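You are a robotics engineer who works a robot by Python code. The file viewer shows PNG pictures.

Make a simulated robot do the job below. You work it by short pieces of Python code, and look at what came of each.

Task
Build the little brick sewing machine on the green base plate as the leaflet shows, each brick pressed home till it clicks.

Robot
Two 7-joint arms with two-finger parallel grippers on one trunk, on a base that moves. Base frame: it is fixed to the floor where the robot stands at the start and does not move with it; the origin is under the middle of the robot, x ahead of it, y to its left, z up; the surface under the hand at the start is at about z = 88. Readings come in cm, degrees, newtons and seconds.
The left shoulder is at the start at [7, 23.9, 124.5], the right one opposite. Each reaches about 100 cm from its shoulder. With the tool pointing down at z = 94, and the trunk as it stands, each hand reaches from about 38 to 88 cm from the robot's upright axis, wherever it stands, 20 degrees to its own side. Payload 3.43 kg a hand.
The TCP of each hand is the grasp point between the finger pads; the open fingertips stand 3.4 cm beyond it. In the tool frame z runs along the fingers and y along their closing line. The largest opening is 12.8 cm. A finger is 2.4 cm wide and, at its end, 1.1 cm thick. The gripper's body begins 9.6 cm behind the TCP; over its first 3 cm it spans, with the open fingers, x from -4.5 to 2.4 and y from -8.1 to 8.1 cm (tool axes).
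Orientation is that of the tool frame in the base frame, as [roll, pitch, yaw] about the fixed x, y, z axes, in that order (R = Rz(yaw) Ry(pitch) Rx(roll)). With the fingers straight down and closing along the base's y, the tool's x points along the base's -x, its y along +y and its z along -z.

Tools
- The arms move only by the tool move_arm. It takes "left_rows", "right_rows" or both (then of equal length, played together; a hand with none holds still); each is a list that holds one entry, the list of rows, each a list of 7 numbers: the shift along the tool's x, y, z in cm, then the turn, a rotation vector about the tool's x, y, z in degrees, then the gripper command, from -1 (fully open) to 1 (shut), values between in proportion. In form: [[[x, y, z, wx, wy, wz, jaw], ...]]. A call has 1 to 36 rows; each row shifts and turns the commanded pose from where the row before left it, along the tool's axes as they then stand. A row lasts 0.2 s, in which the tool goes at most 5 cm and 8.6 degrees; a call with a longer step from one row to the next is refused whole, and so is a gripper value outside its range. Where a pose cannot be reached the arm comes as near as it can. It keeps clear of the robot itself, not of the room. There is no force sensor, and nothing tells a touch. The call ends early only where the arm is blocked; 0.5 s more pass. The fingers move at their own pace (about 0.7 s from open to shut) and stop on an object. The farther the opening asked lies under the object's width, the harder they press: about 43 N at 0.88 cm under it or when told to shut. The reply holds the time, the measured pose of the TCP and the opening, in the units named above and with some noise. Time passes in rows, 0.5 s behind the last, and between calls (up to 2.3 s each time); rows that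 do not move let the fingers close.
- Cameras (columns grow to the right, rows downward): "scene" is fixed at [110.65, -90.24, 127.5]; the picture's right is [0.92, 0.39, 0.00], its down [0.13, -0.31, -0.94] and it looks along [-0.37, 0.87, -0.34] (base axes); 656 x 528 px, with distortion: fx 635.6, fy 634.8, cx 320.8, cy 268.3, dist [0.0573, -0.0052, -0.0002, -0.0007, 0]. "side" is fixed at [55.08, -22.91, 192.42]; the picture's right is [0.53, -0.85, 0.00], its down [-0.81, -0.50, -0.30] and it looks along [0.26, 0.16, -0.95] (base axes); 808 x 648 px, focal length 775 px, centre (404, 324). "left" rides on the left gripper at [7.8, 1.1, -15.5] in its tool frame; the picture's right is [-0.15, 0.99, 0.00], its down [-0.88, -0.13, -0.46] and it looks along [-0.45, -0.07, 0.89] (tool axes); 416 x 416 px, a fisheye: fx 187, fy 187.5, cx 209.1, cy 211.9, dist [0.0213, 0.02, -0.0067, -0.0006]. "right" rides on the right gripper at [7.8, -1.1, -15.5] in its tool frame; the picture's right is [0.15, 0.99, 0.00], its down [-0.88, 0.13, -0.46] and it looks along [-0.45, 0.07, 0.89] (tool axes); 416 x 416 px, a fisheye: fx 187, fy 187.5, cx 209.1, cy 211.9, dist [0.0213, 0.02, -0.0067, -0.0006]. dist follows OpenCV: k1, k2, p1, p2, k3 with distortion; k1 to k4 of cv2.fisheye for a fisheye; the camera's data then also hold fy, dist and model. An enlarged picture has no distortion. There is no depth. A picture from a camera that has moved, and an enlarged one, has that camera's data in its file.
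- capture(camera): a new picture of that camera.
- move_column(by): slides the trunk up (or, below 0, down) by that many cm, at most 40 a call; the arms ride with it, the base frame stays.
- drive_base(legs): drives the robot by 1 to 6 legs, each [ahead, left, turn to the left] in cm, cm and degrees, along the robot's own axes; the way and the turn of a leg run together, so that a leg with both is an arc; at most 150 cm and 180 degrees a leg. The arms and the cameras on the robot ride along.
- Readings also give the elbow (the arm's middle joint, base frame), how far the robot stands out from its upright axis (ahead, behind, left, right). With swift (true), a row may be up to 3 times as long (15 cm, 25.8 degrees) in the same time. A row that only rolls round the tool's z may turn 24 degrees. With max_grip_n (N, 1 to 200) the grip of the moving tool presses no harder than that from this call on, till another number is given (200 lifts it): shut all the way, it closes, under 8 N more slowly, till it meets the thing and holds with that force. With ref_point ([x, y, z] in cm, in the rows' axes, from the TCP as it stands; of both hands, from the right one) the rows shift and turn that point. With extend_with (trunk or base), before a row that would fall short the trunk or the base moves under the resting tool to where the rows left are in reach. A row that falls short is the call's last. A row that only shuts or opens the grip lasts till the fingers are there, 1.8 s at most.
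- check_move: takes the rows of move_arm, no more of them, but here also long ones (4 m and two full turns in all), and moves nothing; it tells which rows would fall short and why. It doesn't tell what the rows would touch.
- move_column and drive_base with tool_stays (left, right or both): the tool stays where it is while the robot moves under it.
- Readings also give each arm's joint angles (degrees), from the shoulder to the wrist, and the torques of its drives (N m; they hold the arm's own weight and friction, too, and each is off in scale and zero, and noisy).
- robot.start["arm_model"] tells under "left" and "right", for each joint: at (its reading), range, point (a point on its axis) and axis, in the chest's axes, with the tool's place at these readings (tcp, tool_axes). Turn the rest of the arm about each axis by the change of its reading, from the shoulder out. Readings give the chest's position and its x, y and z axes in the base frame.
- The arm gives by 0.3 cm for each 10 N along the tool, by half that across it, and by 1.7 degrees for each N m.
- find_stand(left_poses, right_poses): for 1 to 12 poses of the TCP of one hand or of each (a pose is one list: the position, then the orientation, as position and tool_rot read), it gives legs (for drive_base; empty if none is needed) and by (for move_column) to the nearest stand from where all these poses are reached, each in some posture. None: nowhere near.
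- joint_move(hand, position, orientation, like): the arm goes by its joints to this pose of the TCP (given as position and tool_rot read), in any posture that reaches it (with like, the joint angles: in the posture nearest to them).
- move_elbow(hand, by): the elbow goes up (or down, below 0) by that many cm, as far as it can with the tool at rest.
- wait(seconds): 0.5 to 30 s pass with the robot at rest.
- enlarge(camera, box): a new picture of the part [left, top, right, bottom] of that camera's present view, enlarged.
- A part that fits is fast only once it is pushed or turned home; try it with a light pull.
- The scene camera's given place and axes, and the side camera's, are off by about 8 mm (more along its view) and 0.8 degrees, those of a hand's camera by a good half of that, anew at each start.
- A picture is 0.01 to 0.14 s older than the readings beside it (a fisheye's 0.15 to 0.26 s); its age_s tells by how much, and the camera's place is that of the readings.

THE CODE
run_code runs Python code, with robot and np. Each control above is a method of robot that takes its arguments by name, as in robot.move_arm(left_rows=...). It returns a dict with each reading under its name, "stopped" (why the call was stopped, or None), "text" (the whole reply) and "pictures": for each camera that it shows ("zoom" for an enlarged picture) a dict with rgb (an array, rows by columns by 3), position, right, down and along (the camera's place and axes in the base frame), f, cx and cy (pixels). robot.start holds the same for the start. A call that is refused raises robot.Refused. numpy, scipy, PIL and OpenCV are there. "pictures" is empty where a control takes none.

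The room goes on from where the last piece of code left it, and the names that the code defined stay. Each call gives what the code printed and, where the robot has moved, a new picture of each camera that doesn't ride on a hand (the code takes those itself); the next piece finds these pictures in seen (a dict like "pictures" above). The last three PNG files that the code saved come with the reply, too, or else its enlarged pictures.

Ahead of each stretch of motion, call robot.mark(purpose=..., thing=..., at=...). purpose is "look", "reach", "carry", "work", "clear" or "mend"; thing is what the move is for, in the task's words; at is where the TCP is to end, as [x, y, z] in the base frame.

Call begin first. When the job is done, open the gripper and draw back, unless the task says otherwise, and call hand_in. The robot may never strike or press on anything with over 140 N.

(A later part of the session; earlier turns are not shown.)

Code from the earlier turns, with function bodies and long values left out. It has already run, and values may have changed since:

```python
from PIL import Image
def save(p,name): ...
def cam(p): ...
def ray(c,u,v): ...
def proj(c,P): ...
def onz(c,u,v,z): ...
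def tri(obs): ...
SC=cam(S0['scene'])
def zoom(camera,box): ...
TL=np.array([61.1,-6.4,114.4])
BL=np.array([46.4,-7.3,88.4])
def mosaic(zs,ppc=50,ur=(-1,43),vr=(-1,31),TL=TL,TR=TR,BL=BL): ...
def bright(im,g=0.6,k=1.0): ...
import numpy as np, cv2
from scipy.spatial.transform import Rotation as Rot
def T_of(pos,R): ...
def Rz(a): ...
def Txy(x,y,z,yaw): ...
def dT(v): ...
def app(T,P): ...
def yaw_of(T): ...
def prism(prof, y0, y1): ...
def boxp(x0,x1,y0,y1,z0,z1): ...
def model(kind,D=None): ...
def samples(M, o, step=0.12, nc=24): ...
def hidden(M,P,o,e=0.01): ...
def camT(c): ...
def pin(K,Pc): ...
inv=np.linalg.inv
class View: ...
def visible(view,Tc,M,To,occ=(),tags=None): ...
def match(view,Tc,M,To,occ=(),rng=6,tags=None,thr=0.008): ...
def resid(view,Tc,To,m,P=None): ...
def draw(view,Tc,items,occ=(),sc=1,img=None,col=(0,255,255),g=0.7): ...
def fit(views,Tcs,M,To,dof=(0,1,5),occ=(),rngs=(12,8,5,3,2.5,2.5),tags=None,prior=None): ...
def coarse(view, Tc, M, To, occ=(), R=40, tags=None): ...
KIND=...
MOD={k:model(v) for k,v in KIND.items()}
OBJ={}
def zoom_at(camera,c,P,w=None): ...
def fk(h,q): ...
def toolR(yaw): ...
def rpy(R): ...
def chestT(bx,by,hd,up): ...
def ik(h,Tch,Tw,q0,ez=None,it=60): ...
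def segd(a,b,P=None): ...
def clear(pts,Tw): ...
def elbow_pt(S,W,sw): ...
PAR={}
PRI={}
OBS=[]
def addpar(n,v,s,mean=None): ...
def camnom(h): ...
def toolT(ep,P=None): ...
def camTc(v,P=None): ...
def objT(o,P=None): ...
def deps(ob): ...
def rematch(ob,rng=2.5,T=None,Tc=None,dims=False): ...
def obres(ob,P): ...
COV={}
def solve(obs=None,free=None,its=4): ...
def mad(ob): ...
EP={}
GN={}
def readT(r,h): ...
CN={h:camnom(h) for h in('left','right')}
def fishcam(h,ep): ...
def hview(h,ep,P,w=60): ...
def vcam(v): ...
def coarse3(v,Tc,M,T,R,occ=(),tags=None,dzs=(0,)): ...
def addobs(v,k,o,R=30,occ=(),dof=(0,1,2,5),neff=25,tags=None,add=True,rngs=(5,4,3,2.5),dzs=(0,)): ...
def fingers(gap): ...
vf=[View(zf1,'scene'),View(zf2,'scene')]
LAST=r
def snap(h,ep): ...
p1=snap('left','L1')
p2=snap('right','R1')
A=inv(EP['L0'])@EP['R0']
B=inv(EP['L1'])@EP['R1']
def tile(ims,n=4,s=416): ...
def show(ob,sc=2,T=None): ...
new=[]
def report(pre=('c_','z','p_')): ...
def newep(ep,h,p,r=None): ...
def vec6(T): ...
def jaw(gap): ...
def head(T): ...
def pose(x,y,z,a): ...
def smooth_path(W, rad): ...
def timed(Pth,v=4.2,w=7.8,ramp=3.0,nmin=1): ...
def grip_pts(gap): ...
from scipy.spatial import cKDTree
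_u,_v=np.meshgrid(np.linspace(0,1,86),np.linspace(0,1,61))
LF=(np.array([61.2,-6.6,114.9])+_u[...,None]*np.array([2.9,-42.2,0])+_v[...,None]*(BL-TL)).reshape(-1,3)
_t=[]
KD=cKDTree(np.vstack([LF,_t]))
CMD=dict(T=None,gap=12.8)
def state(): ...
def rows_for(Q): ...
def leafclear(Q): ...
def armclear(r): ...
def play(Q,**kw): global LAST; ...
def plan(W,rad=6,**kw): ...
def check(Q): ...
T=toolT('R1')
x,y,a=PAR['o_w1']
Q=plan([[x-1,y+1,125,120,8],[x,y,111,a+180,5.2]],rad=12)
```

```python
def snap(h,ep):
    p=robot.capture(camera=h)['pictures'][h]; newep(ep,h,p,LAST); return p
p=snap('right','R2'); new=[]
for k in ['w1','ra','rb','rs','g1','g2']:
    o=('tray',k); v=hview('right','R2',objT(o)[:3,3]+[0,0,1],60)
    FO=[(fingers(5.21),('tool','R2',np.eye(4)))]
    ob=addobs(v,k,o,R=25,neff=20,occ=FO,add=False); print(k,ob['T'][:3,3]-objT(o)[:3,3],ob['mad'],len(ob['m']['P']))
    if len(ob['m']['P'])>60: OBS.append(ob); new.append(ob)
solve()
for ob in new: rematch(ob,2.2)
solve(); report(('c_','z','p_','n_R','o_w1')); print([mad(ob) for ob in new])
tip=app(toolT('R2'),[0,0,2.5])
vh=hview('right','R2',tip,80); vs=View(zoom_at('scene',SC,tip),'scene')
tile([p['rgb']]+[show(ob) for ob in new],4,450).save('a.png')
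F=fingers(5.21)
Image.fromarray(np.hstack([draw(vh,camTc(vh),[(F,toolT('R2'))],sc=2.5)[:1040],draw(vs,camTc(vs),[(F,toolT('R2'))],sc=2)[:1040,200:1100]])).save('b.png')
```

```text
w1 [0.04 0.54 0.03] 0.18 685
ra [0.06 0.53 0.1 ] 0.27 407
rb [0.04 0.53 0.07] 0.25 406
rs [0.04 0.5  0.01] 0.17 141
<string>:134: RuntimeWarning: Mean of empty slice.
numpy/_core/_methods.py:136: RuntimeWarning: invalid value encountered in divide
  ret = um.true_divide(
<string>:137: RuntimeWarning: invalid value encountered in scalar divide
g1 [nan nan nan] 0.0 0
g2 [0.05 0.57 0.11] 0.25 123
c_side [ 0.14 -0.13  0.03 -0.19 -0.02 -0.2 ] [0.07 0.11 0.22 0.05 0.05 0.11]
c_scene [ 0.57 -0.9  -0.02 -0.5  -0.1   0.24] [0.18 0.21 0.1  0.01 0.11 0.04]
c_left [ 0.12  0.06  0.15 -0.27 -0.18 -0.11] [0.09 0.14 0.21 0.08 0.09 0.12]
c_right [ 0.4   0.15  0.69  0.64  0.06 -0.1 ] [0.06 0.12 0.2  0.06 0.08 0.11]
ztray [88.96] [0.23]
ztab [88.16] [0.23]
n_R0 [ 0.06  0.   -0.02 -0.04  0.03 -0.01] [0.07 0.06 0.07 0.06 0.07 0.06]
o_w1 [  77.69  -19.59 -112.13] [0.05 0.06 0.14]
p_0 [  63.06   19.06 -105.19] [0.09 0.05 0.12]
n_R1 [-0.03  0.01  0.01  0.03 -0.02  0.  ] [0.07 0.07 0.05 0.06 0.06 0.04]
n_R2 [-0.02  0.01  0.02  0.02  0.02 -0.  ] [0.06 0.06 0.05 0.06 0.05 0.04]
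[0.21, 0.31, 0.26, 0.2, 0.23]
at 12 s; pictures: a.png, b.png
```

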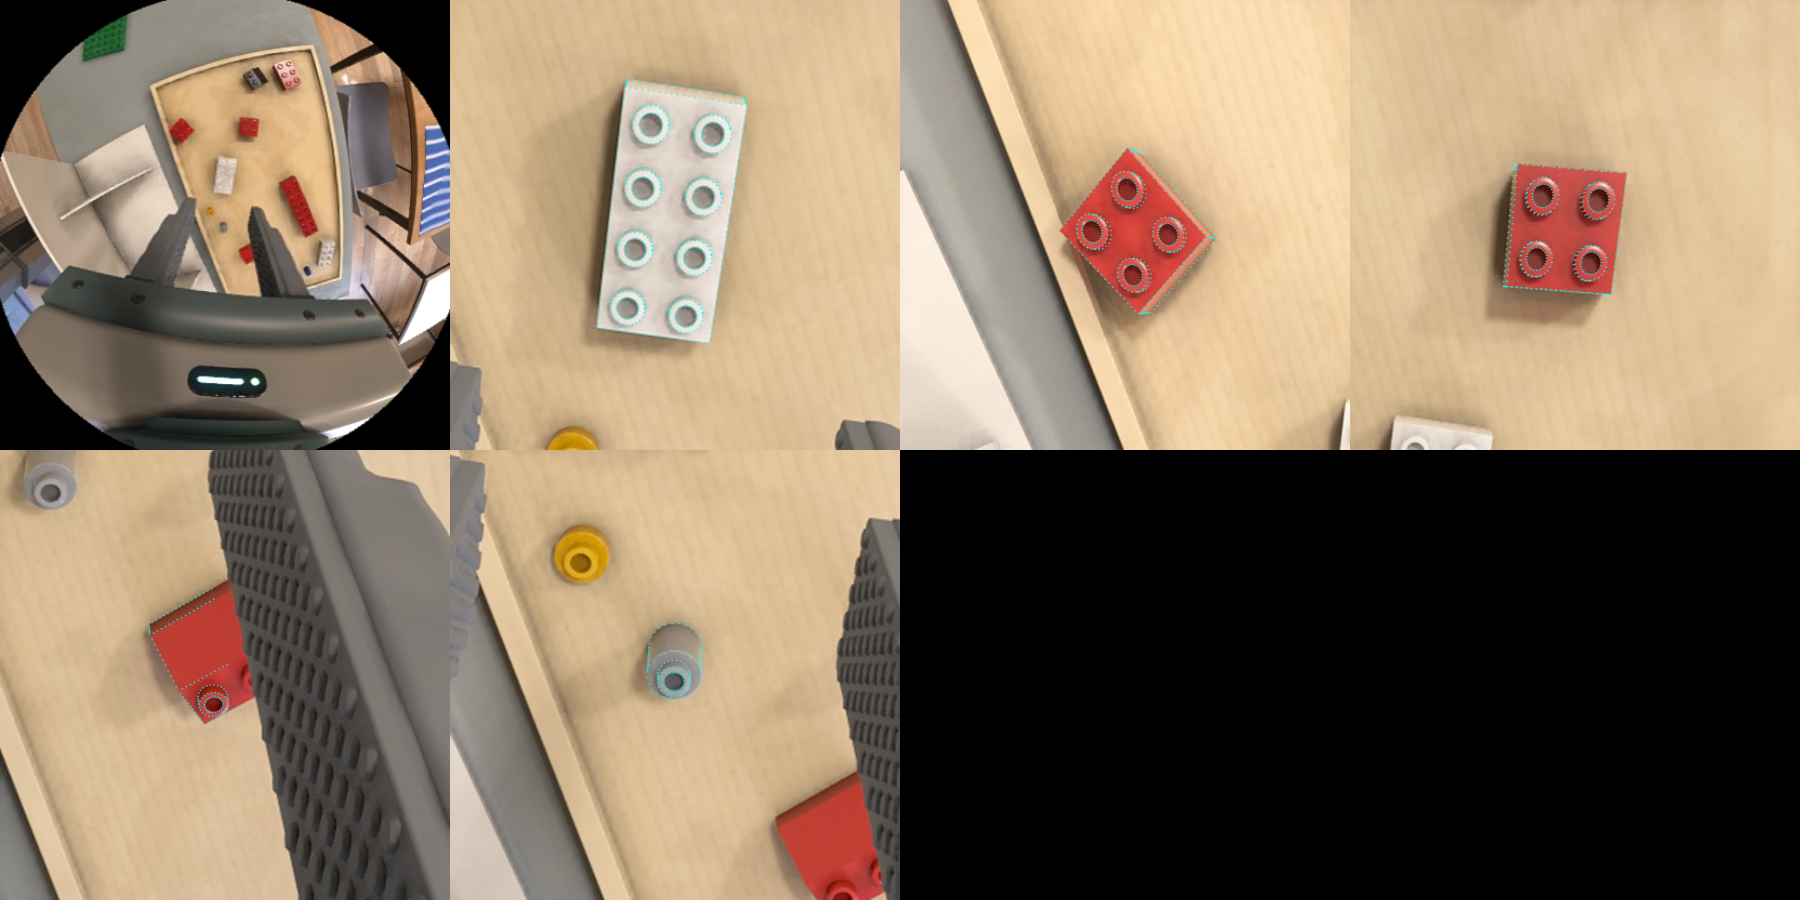

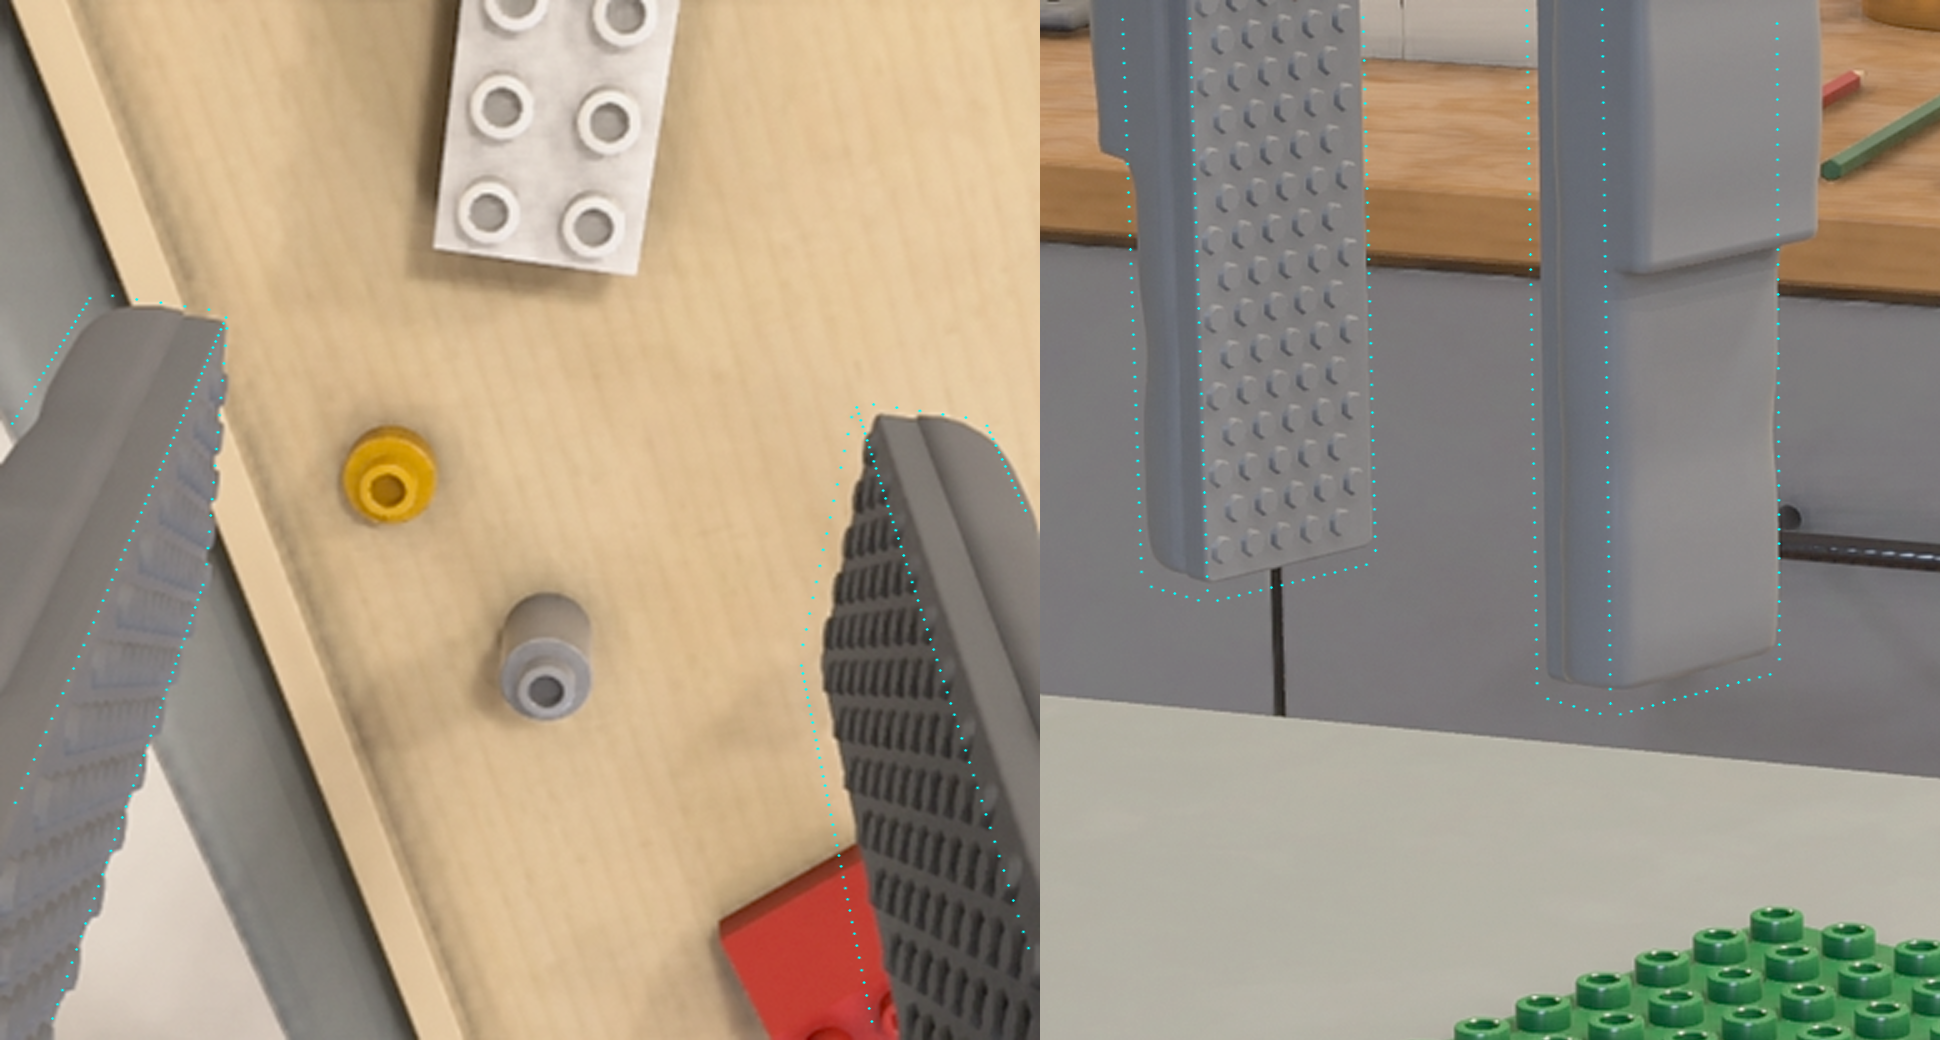

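```python
def padmodel(gap,b=0.06):
    polys=[]
    for sg in(-1,1):
        y=sg*(gap/2+b); po=boxp(-1.18,1.18,min(y,y+sg*0.9),max(y,y+sg*0.9),-9,3.4)
        po['edges']=np.array([([-1.18,y,3.4],[1.18,y,3.4]),([-1.18,y,3.4],[-1.18,y,0]),([1.18,y,3.4],[1.18,y,0])],float); polys.append(po)
    return dict(polys=polys,cyls=[])
def addpads(v,ep,gap,dz=0.0):
    k='pad%.2f'%gap; MOD[k]=padmodel(gap); KIND[k]=('pad',)
    ob=dict(v=v,k=k,o=('tool',ep,np.eye(4)),neff=4); Tc=camTc(v)
    T,info=fit([v],[Tc],MOD[k],toolT(ep)@dT([0,0,dz,0,0,0]),dof=(0,1,2),rngs=(6,4,3),prior=[0.3]*3); rematch(ob,3,T=T); OBS.append(ob); print(v.name,vec6(inv(toolT(ep))@T)[:3],info['mad']); return ob
po=[addpads(vh,'R2',5.21,-0.2),addpads(vs,'R2',5.21,-0.2)]
for it in range(3):
    solve()
    for ob in po: rematch(ob,3)
po+=[addpads(vf[0],'L0',12.79),addpads(vf[1],'R0',12.79)]
solve(); report(('c_','z','p_','n_R2','o_w1')); print([mad(ob) for ob in po])
tile([show(ob) for ob in po[:2]],2,900).save('a.png')
```

```text
right [ 0.05  0.09 -0.07] 0.41397148815887064
scene [-0.39  0.49 -0.38] 0.13570574831750448
scene [-0.17 -0.29 -0.15] 0.18979273708812855
scene [-0.39 -0.35  0.09] 0.13805306140047502
c_side [ 0.18 -0.08  0.23 -0.2  -0.05 -0.22] [0.07 0.09 0.04 0.05 0.03 0.06]
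c_scene [ 0.59 -0.7   0.05 -0.5  -0.12  0.23] [0.11 0.04 0.05 0.01 0.06 0.02]
c_left [ 0.14 -0.03  0.4  -0.25 -0.2  -0.14] [0.08 0.07 0.04 0.08 0.08 0.07]
c_right [ 0.27  0.09  0.89  0.69  0.19 -0.07] [0.02 0.03 0.02 0.05 0.05 0.06]
ztray [88.76] [0.04]
ztab [87.95] [0.04]
o_w1 [  77.68  -19.6  -112.11] [0.04 0.04 0.09]
p_0 [  63.04   19.04 -105.17] [0.05 0.04 0.06]
n_R2 [-0.03  0.05  0.01 -0.02  0.04  0.  ] [0.04 0.04 0.04 0.05 0.05 0.04]
[0.47, 0.41, 0.2, 0.48]
at 12 s; pictures: a.png
```

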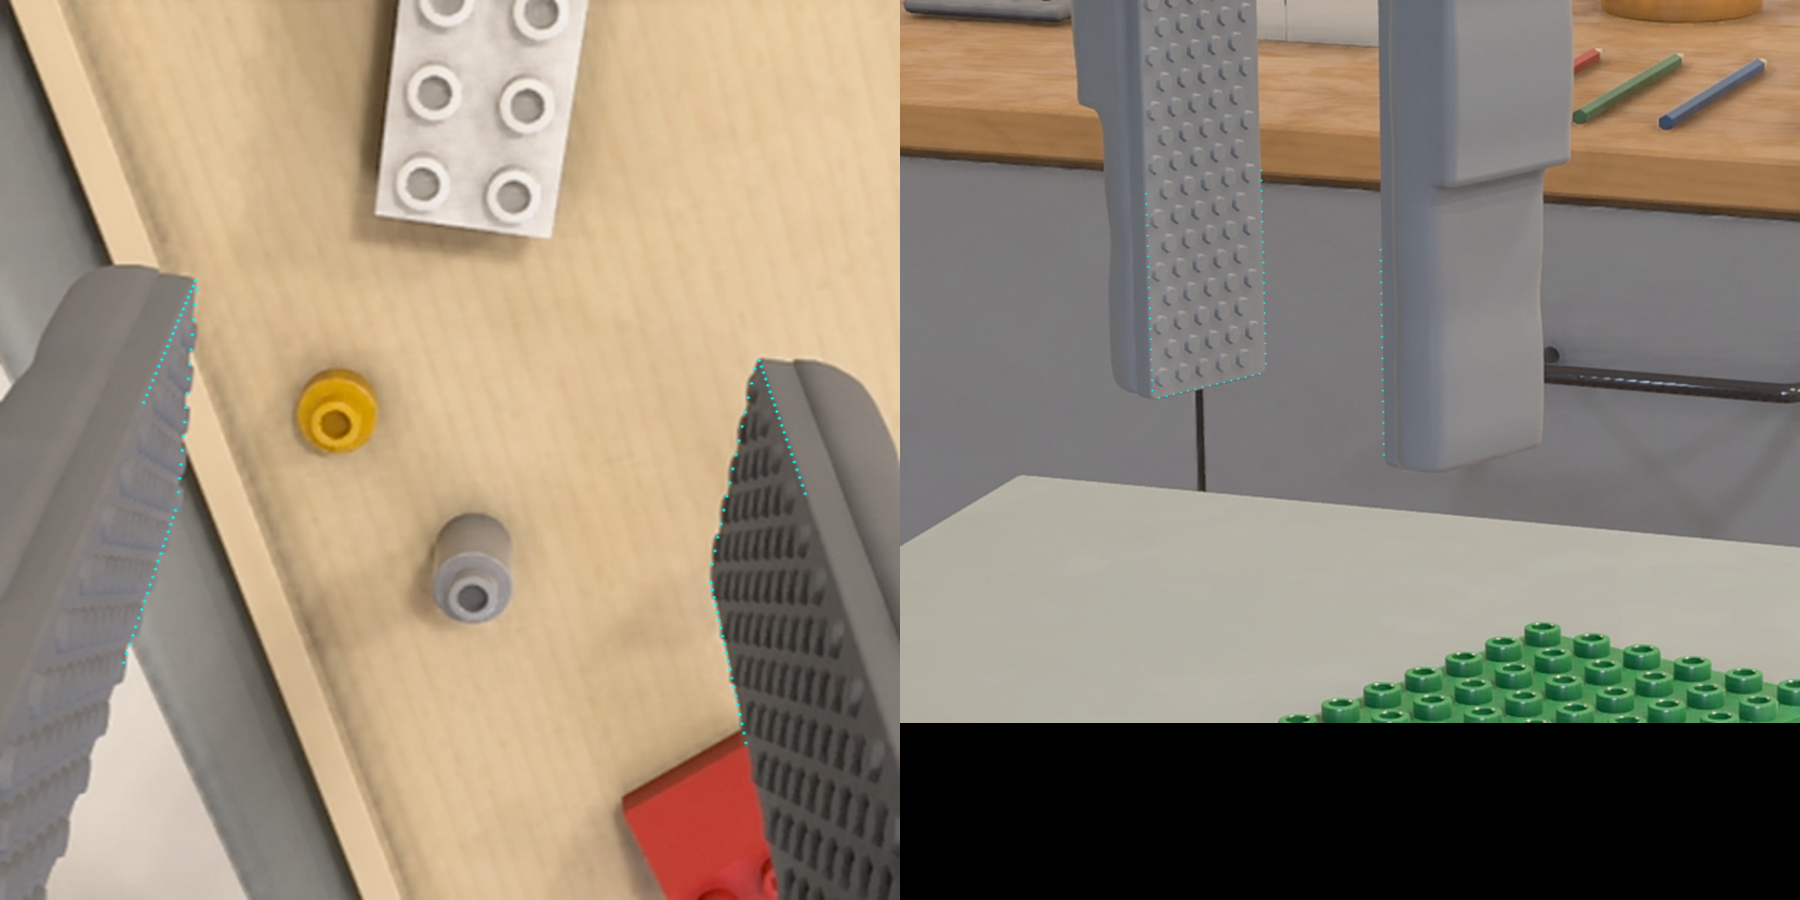

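```python
def sync(ep,gain=1.0):
    e=vec6(inv(CMD['T'])@toolT(ep)); print('actual-cmd (tool axes)',e)
    CMD['T']=CMD['T']@dT(gain*e); a=yaw_of(CMD['T']); CMD['yaw']+=(a-CMD['yaw']+180)%360-180
sync('R2')
x,y,a=PAR['o_w1']; zg=PAR['ztray'][0]+0.75+3.4
Q=plan([[x,y,101,a+180,5.2],[x,y,zg,a+180,5.2]],v=3.0); check(Q)
r=play(Q)
NEP=[2]
def look():
    NEP[0]+=1; ep='R%d'%NEP[0]; snap('right',ep); return ep
def FOcc(ep): return [(fingers(LAST['right_finger_gap']),('tool',ep,np.eye(4)))]
def see_tray(ep,ks,w=70,R=15):
    new=[]
    for k in ks:
        o=('tray',k); v=hview('right',ep,objT(o)[:3,3]+[0,0,1],w)
        if visible(v,camTc(v),MOD[k],objT(o),[(a,objT(b)) for a,b in FOcc(ep)])[3].sum()<60: continue
        ob=addobs(v,k,o,R=R,neff=20,occ=FOcc(ep)); new.append(ob); print(k,ob['T'][:3,3]-objT(o)[:3,3],ob['mad'],len(ob['m']['P']))
    return new
def settle(new):
    solve(its=2)
    for ob in new: rematch(ob,2.2)
    solve(its=2); print('mad',[mad(ob) for ob in new])
ep=look(); new=see_tray(ep,['w1','rb','ra'],w=90); settle(new)
print('brick in tool',vec6(inv(toolT(ep))@objT(('tray','w1'))@dT([0,0,0,0,0,180])@dT([0,0,0,180,0,0])))
print('actual-cmd',vec6(inv(CMD['T'])@toolT(ep))); report(('c_r','z','n_'+ep))
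vs=View(zoom_at('scene',SC,objT(('tray','w1'))[:3,3]+[0,0,2]),'scene')
tile([show(new[0]),draw(vs,camTc(vs),[(fingers(5.2),toolT(ep)),(MOD['w1'],objT(('tray','w1')))],sc=2)],2,900).save('a.png')
```

```text
actual-cmd (tool axes) [ 0.   -0.11 -0.06  0.17  0.1   0.3 ]
rows 10 leaflet clearance 7.3 | every row is in reach
rows 10 t 14.4 stopped None | pos [77.5, -19.71, 93.97] rot [178.8, 0.1, 67.8] off [-0.18 -0.11  1.06] gap 5.17 
   q [71.3, 64.8, -101.6, 101.5, -106.1, 64.3, 9.5] elbow [67.07, -47.99, 133.09] armclear 13.9 chest z 140.51 tau [7.26, 0.21, 1.36, -1.13, -0.19, -1.34, 0.18]
w1 [-0.27  0.22 -0.05] 0.24 401
rb [-0.11 -0.11 -0.04] 0.29 403
ra [-0.08 -0.11 -0.09] 0.21 407
mad [1.0, 0.94, 0.63]
brick in tool [ 0.15 -0.22  5.57  1.32  0.2   0.1 ]
actual-cmd [-0.17  0.02 -1.32 -1.32 -0.2  -0.07]
c_right [ 0.27  0.07  0.88  0.63  0.18 -0.09] [0.02 0.03 0.02 0.05 0.05 0.06]
ztray [88.65] [0.03]
ztab [87.85] [0.03]
n_R3 [ 0.08  0.12 -0.27  0.   -0.08 -0.15] [0.04 0.04 0.03 0.06 0.06 0.04]
at 14 s; pictures: scene, side, a.png
```

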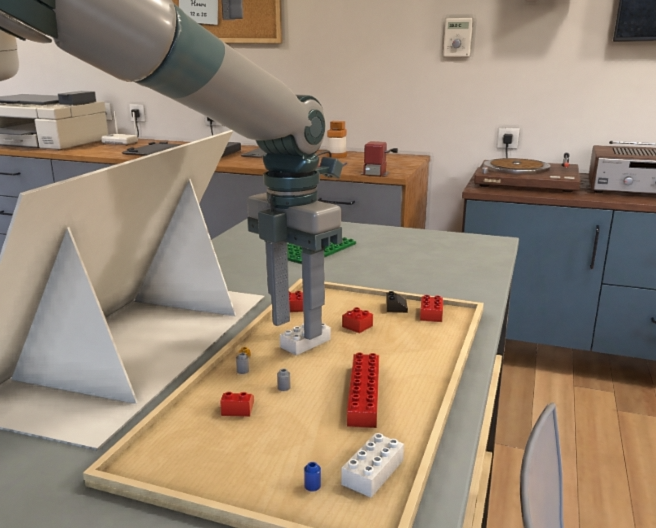

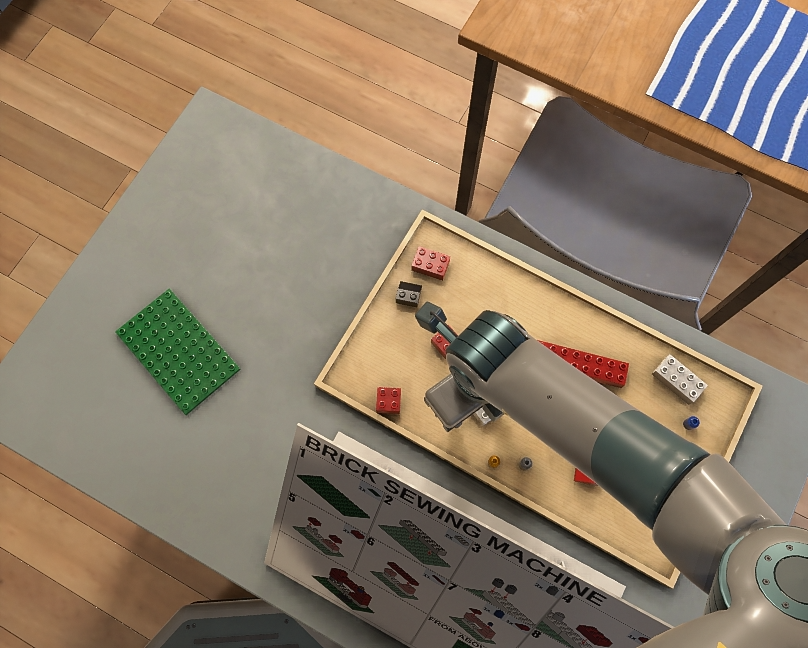

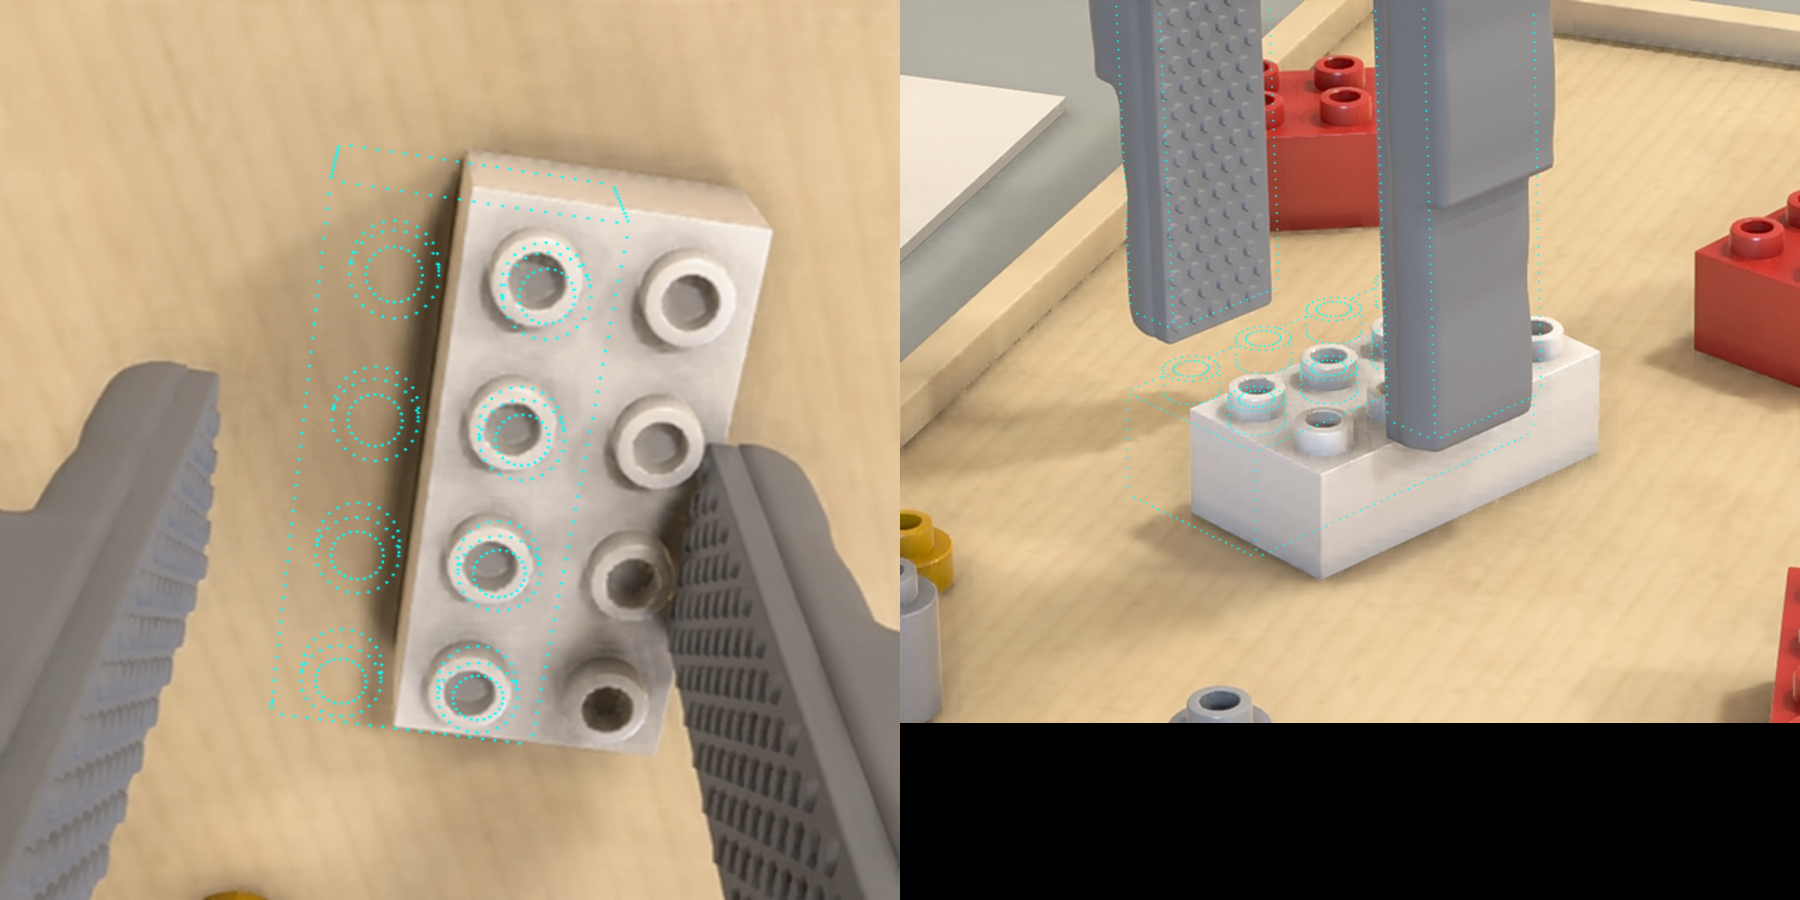

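```python
OBS[:]=[ob for ob in OBS if ob not in new] if False else [ob for ob in OBS if not any(ob is n for n in new)]
solve(); report(('c_r','z'))
ep=look(); print('settled pose',EP[ep][:3,3],rpy(EP[ep][:3,:3]))
ALIAS={}
def moved(k,k2,dx=(0,0,0)):
    KIND[k2]=KIND[k]; MOD[k2]=MOD[k]; addpar('o_'+k2,PAR['o_'+k]+np.array(dx),PRI['o_'+k][1])
moved('w1','w1b',(1.2,-0.5,0))
new=see_tray(ep,['w1b','rb','ra'],w=90,R=25)
vs=View(zoom_at('scene',SC,objT(('tray','w1b'))[:3,3]+[0,0,2]),'scene'); new.append(addobs(vs,'w1b',('tray','w1b'),R=12,occ=FOcc(ep)))
settle(new); report(('c_r','z','o_w1','n_'+ep))
tile([show(new[0]),show(new[-1])],2,800).save('a.png')
x,y,a=PAR['o_w1b']; s=state(); print(s)
robot.mark(purpose='mend',thing='first white 2x4 brick',at=[float(x),float(y),95.4])
Q=plan([[s[0],s[1],95.4,s[3],5.2],[x,y,95.4,a+180,6.0]],rad=0.6,v=0.9,ramp=1.5); print(Q)
r=play(Q)
```

```text
c_right [ 0.27  0.09  0.9   0.69  0.19 -0.07] [0.02 0.03 0.02 0.05 0.05 0.06]
ztray [88.75] [0.04]
ztab [87.94] [0.04]
settled pose [ 77.5  -19.8   93.95] [178.68   0.11  67.81]
w1b [ 0.01  0.12 -0.05] 0.24 694
rb [-0.11 -0.11 -0.03] 0.28 402
ra [-0.08 -0.11 -0.08] 0.22 408
mad [0.34, 0.36, 0.26, 0.53]
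c_right [ 0.28  0.11  0.89  0.73  0.16 -0.03] [0.02 0.03 0.02 0.05 0.05 0.06]
ztray [88.74] [0.03]
ztab [87.93] [0.03]
o_w1 [  77.65  -19.64 -112.16] [0.03 0.04 0.09]
n_R4 [ 0.08  0.03 -0.04  0.03  0.05 -0.01] [0.04 0.04 0.03 0.06 0.06 0.04]
o_w1b [  78.95  -19.91 -112.24] [0.03 0.04 0.11]
[np.float64(77.68462714948721), np.float64(-19.603990687789963), np.float64(92.90720790922784), np.float64(67.89175448834997), np.float64(5.2)]
[[ 77.68 -19.6   93.14  67.89   5.2 ]
 [ 77.68 -19.6   93.9   67.89   5.2 ]
 [ 77.68 -19.6   94.69  67.89   5.2 ]
 [ 77.99 -19.68  95.36  67.86   5.4 ]
 [ 78.73 -19.85  95.4   67.79   5.86]
 [ 78.95 -19.91  95.4   67.76   6.  ]]
rows 6 t 16.0 stopped None | pos [78.79, -19.97, 95.45] rot [179.9, 0.2, 68.1] off [-0.16 -0.06  0.05] gap 5.98 
   q [72.6, 65.7, -100.3, 100.7, -103.2, 66.0, 6.2] elbow [66.77, -48.05, 133.89] armclear 15.7 chest z 140.49 tau [16.76, 3.77, 8.71, 0.28, -0.14, 0.23, 0.23]
at 16 s; pictures: scene, side, a.png
```

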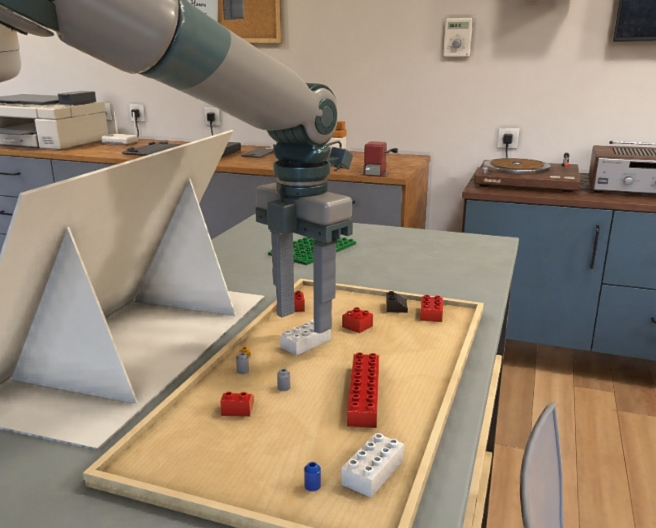

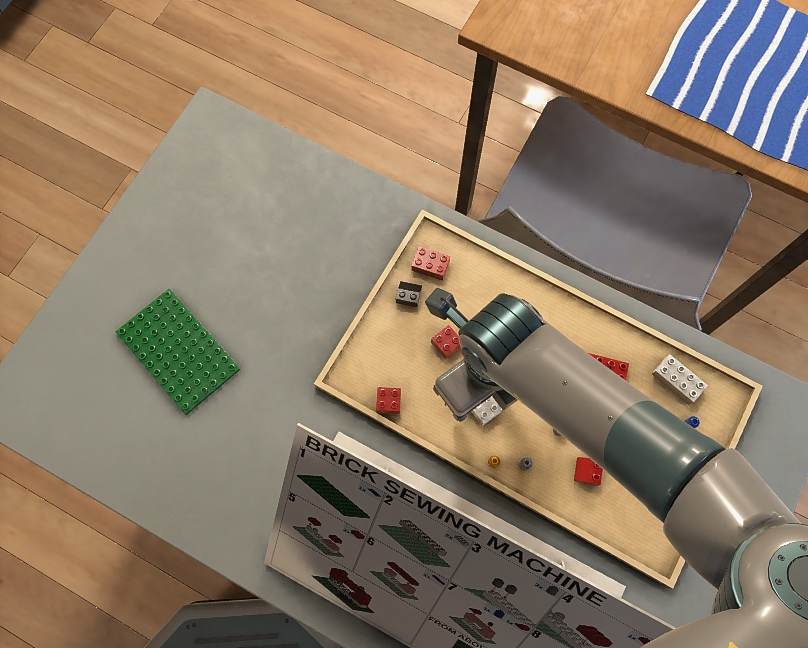

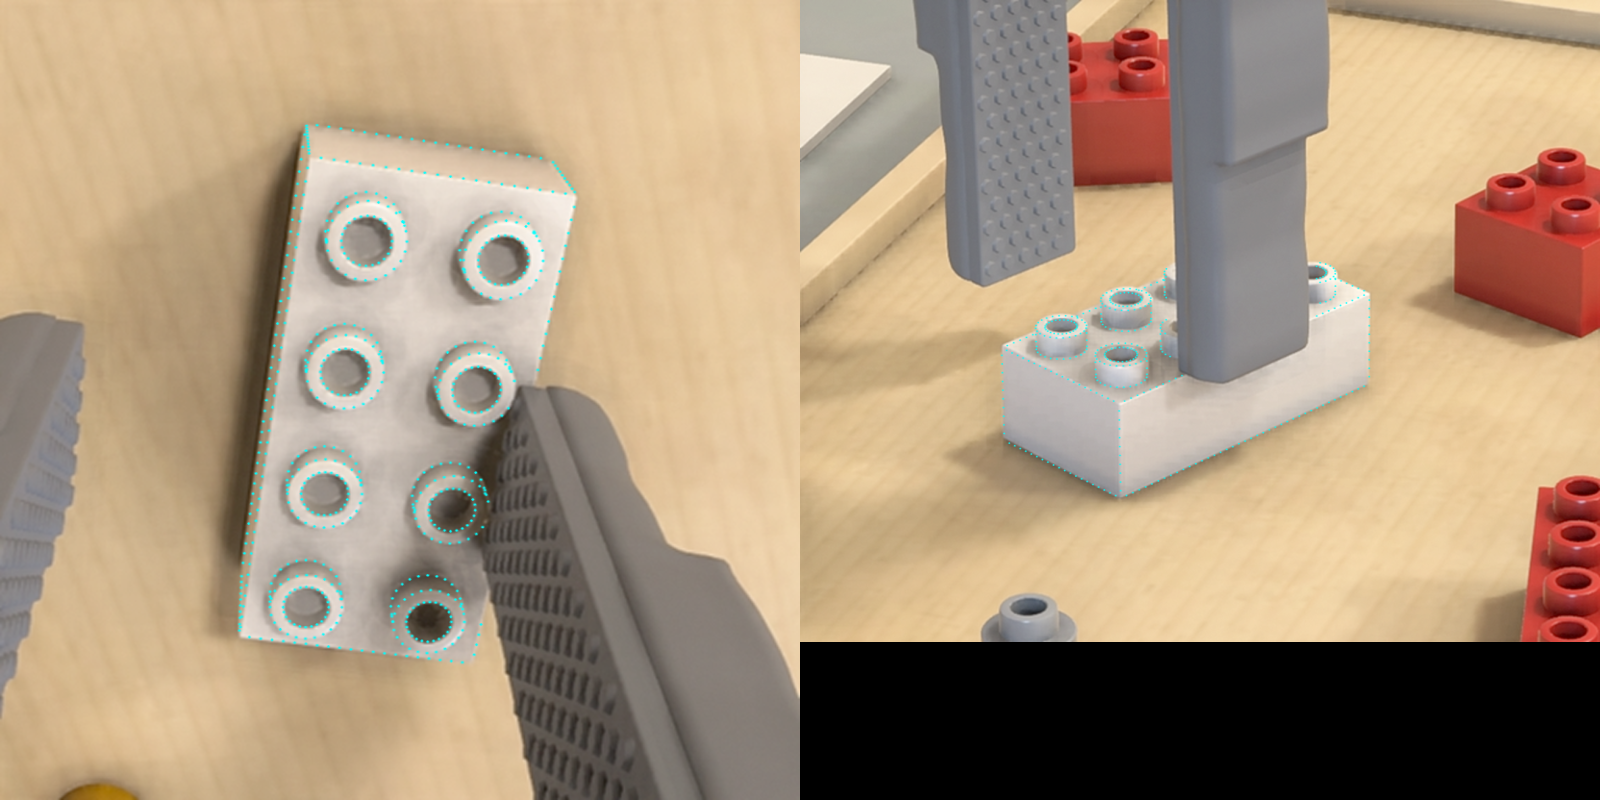

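```python
ep=look()
new=see_tray(ep,['rb','ra'],w=70); n0=len(OBS)
ob=see_tray(ep,['w1b'],w=90,R=40); new+=ob
settle(new); report(('c_r','z','o_w1','n_'+ep))
print('actual-cmd',vec6(inv(CMD['T'])@toolT(ep)))
print('brick in tool',vec6(inv(toolT(ep))@objT(('tray','w1b'))@dT([0,0,0,0,0,180])@dT([0,0,0,180,0,0])))
vs=View(zoom_at('scene',SC,objT(('tray','w1b'))[:3,3]+[0,0,2]),'scene')
tile([show(new[-1]),draw(vs,camTc(vs),[(fingers(6),toolT(ep)),(MOD['w1'],objT(('tray','w1b')))],sc=2)],2,800).save('a.png')
```

```text
rb [ 0.19 -0.02  0.03] 0.31 400
ra [ 0.21  0.01 -0.05] 0.2 407
w1b [ 0.21  0.02 -0.06] 0.21 674
mad [0.44, 0.22, 0.28]
c_right [ 0.27  0.1   0.89  0.72  0.19 -0.07] [0.02 0.03 0.02 0.05 0.05 0.06]
ztray [88.73] [0.03]
ztab [87.92] [0.03]
o_w1 [  77.7   -19.65 -112.13] [0.03 0.03 0.09]
o_w1b [  79.01  -19.9  -112.19] [0.03 0.03 0.1 ]
n_R5 [-0.05 -0.14 -0.06 -0.02 -0.03 -0.05] [0.03 0.03 0.03 0.05 0.05 0.03]
actual-cmd [-0.18 -0.19 -0.05 -0.14 -0.33 -0.44]
brick in tool [0.25 0.22 6.72 0.14 0.33 0.4 ]
at 16 s; pictures: a.png
```

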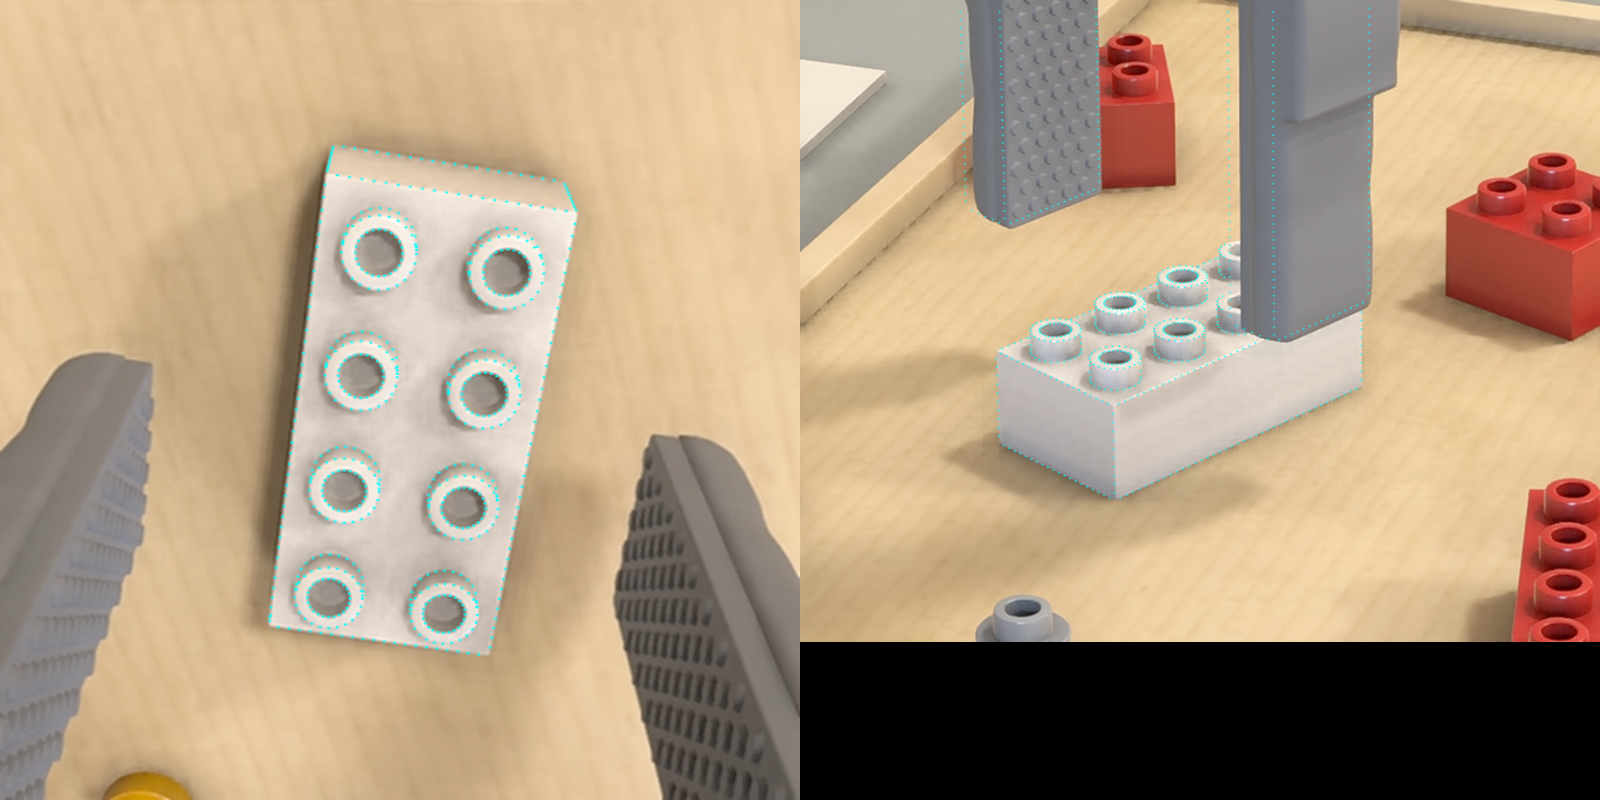

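```python
sync(ep,0.7)
x,y,a=PAR['o_w1b']; zg=PAR['ztray'][0]+0.75+3.4
robot.mark(purpose='reach',thing='first white 2x4 brick',at=[float(x),float(y),float(zg)])
Q=plan([[x,y,zg,a+180,4.6]],v=0.7,ramp=1.5); r=play(Q)
FLIP=dT([0,0,0,180,0,0])
def intool(ep,o,flip=180): return vec6(inv(toolT(ep))@objT(o)@dT([0,0,0,0,0,flip])@FLIP)
ep=look(); new=see_tray(ep,['rb','ra','w1b'],w=90,R=20); settle(new); report(('n_'+ep,))
print('actual-cmd',vec6(inv(CMD['T'])@toolT(ep))); print('brick in tool',intool(ep,('tray','w1b')))
tile([show(new[-1])],2,700).save('a.png')
```

```text
actual-cmd (tool axes) [-0.18 -0.19 -0.05 -0.14 -0.33 -0.44]
rows 6 t 18.2 stopped None | pos [78.9, -19.99, 92.75] rot [-179.8, -0.2, 68.0] off [-0.11 -0.09 -0.13] gap 4.63 
   q [70.8, 64.3, -101.9, 97.8, -103.6, 62.2, 5.7] elbow [67.52, -47.79, 133.01] armclear 14.7 chest z 140.53 tau [16.21, 4.35, 8.36, 0.17, -0.07, 0.05, 0.13]
rb [-0.13 -0.01 -0.02] 0.29 404
ra [-0.12 -0.02 -0.08] 0.18 407
w1b [-0.1  0.  -0.1] 0.23 680
mad [0.4, 0.2, 0.25]
n_R6 [ 0.04  0.08 -0.09 -0.03 -0.01  0.07] [0.03 0.03 0.03 0.05 0.05 0.03]
actual-cmd [-0.09  0.07  0.02  0.15  0.14 -0.1 ]
brick in tool [ 0.08 -0.08  4.14 -0.15 -0.14  0.08]
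at 18 s; pictures: scene, side, a.png
```

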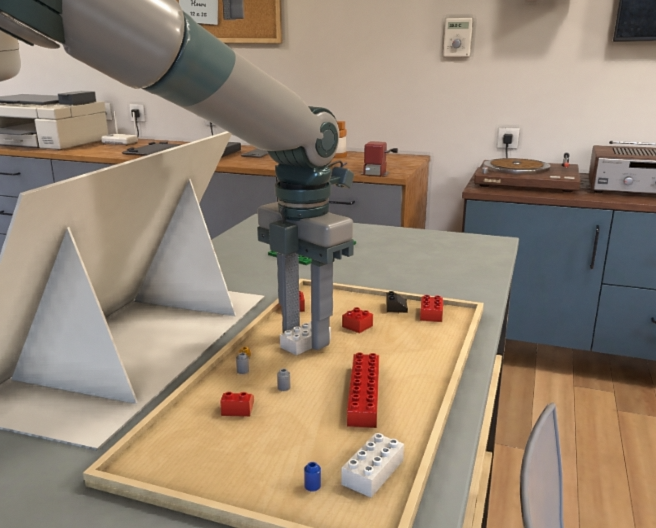

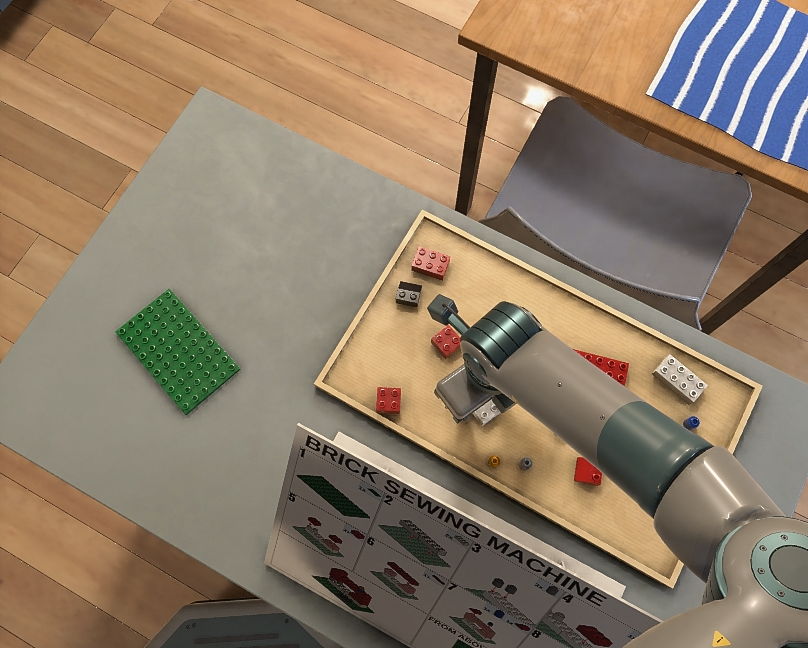

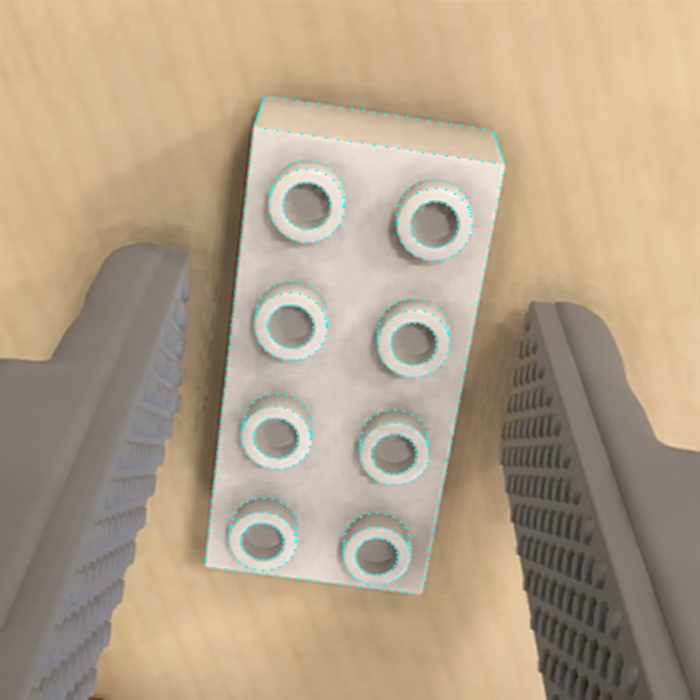

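```python
def timed(Pth,v=4.0,w=7.5,ramp=3.0,ramp2=None,nmin=1):
    ramp2=ramp if ramp2 is None else ramp2
    d=np.diff(Pth,axis=0); c=np.maximum(np.linalg.norm(d[:,:3],axis=1)/v,abs(d[:,3])/w)+1e-9; S=np.r_[0,np.cumsum(c)]; L=S[-1]; rm=(ramp+ramp2)/2
    N=max(nmin,int(np.ceil(L+rm)) if L>rm else int(np.ceil(2*np.sqrt(L*rm))))
    t=(np.arange(N*20)+.5)/20; f=min(1,N/(2*rm)); vel=np.sin(np.pi/2*np.clip(np.minimum(t/(ramp*f),(N-t)/(ramp2*f)),0,1))**2; s=np.cumsum(vel)[19::20]; s*=L/s[-1]
    return np.c_[[np.interp(s,S,Pth[:,k]) for k in range(Pth.shape[1])]].T
HP=0.63; HB=1.92
SLOT=dict(w1=(6.5,3.5,0,0),w2=(2.5,3.5,0,0),g1=(1,3,1,0),g2=(2,4,1,0),r23=(7,3.5,1,0),ra=(7.5,3.5,2,0),rb=(1.5,3.5,2,0),r28=(4.5,3.5,3,0),blue=(7,3,4,0),rs=(1.5,3.5,4,180),bs=(6.5,0.5,0,-90),yel=(7,3,5,0))
def slotT(k):
    i,j,l,a=SLOT[k]; return Txy((i-4.5)*1.6,(j-2.5)*1.6,HP+l*HB,a)
PL=['0']; PLACED=[]
def slot(k): return objT(('plate',PL[0],k))
def hold(k,ep,o,flip=180):
    v=intool(ep,o,flip); GN[k]=T_of([v[0],0,v[2]],np.eye(3))@FLIP@dT([0,0,0,0,0,-flip])
    addpar('g_'+k,np.zeros(6),[0.15,0.15,0.15,0.6,0.6,0.6] if KIND[k][0]!='round' else [0.2,0.2,0.2,1.5,1.5,0.001])
def tool_for(k,dz=0,off=(0,0),rot=0):
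    return slot(k)@T_of([off[0],off[1],dz],Rz(rot))@inv(GN[k]@dT(PAR['g_'+k]))
def wp(T,gap,near=None):
    near=CMD['yaw'] if near is None else near; a=near+(yaw_of(T)-near+180)%360-180
    return [*T[:3,3],a,gap]
def closerow(): 
    s=state(); s[4]=0; return np.array([s])
hold('w1',ep,('tray','w1b'))
robot.mark(purpose='reach',thing='first white 2x4 brick',at=[float(t) for t in state()[:3]])
r=play(closerow())
assert 2.7<r['right_finger_gap']<3.3
h=wp(tool_for('w1',1.3),0); s=state(); print(h)
Q=plan([[s[0],s[1],100,s[3],0],[76,0,102,70,0],[h[0],h[1],101,h[3],0],h],rad=[5,10,5],ramp=4,ramp2=6); check(Q)
robot.mark(purpose='carry',thing='first white 2x4 brick',at=[float(t) for t in wp(tool_for('w1',0),0)[:3]])
r=play(Q)
```

```text
rows 1 t 18.8 stopped None | pos [79.03, -19.88, 92.8] rot [-179.7, -0.2, 68.0] off [ 0.02  0.02 -0.08] gap 3.02 
   q [70.9, 64.2, -101.9, 97.7, -103.4, 62.3, 5.6] elbow [67.14, -47.6, 133.13] armclear 14.8 chest z 140.53 tau [16.2, 4.4, 9.11, 0.97, -0.21, 0.07, 0.33]
[np.float64(63.73698642502452), np.float64(15.423823058141373), np.float64(93.97588634537568), np.float64(74.79085062280939), 0]
rows 18 leaflet clearance 8.0 | every row is in reach
rows 18 t 23.3 stopped None | pos [63.81, 15.39, 94.12] rot [180.0, 0.1, 74.6] off [ 0.07 -0.03  0.14] gap 3.02 
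   q [73.1, 21.7, -99.6, 86.8, -105.6, 73.7, 29.9] elbow [68.2, -16.95, 128.46] armclear 11.5 chest z 140.66 tau [24.6, -0.81, 8.84, 1.33, -0.19, 0.1, 0.28]
at 23 s; pictures: scene, side
```

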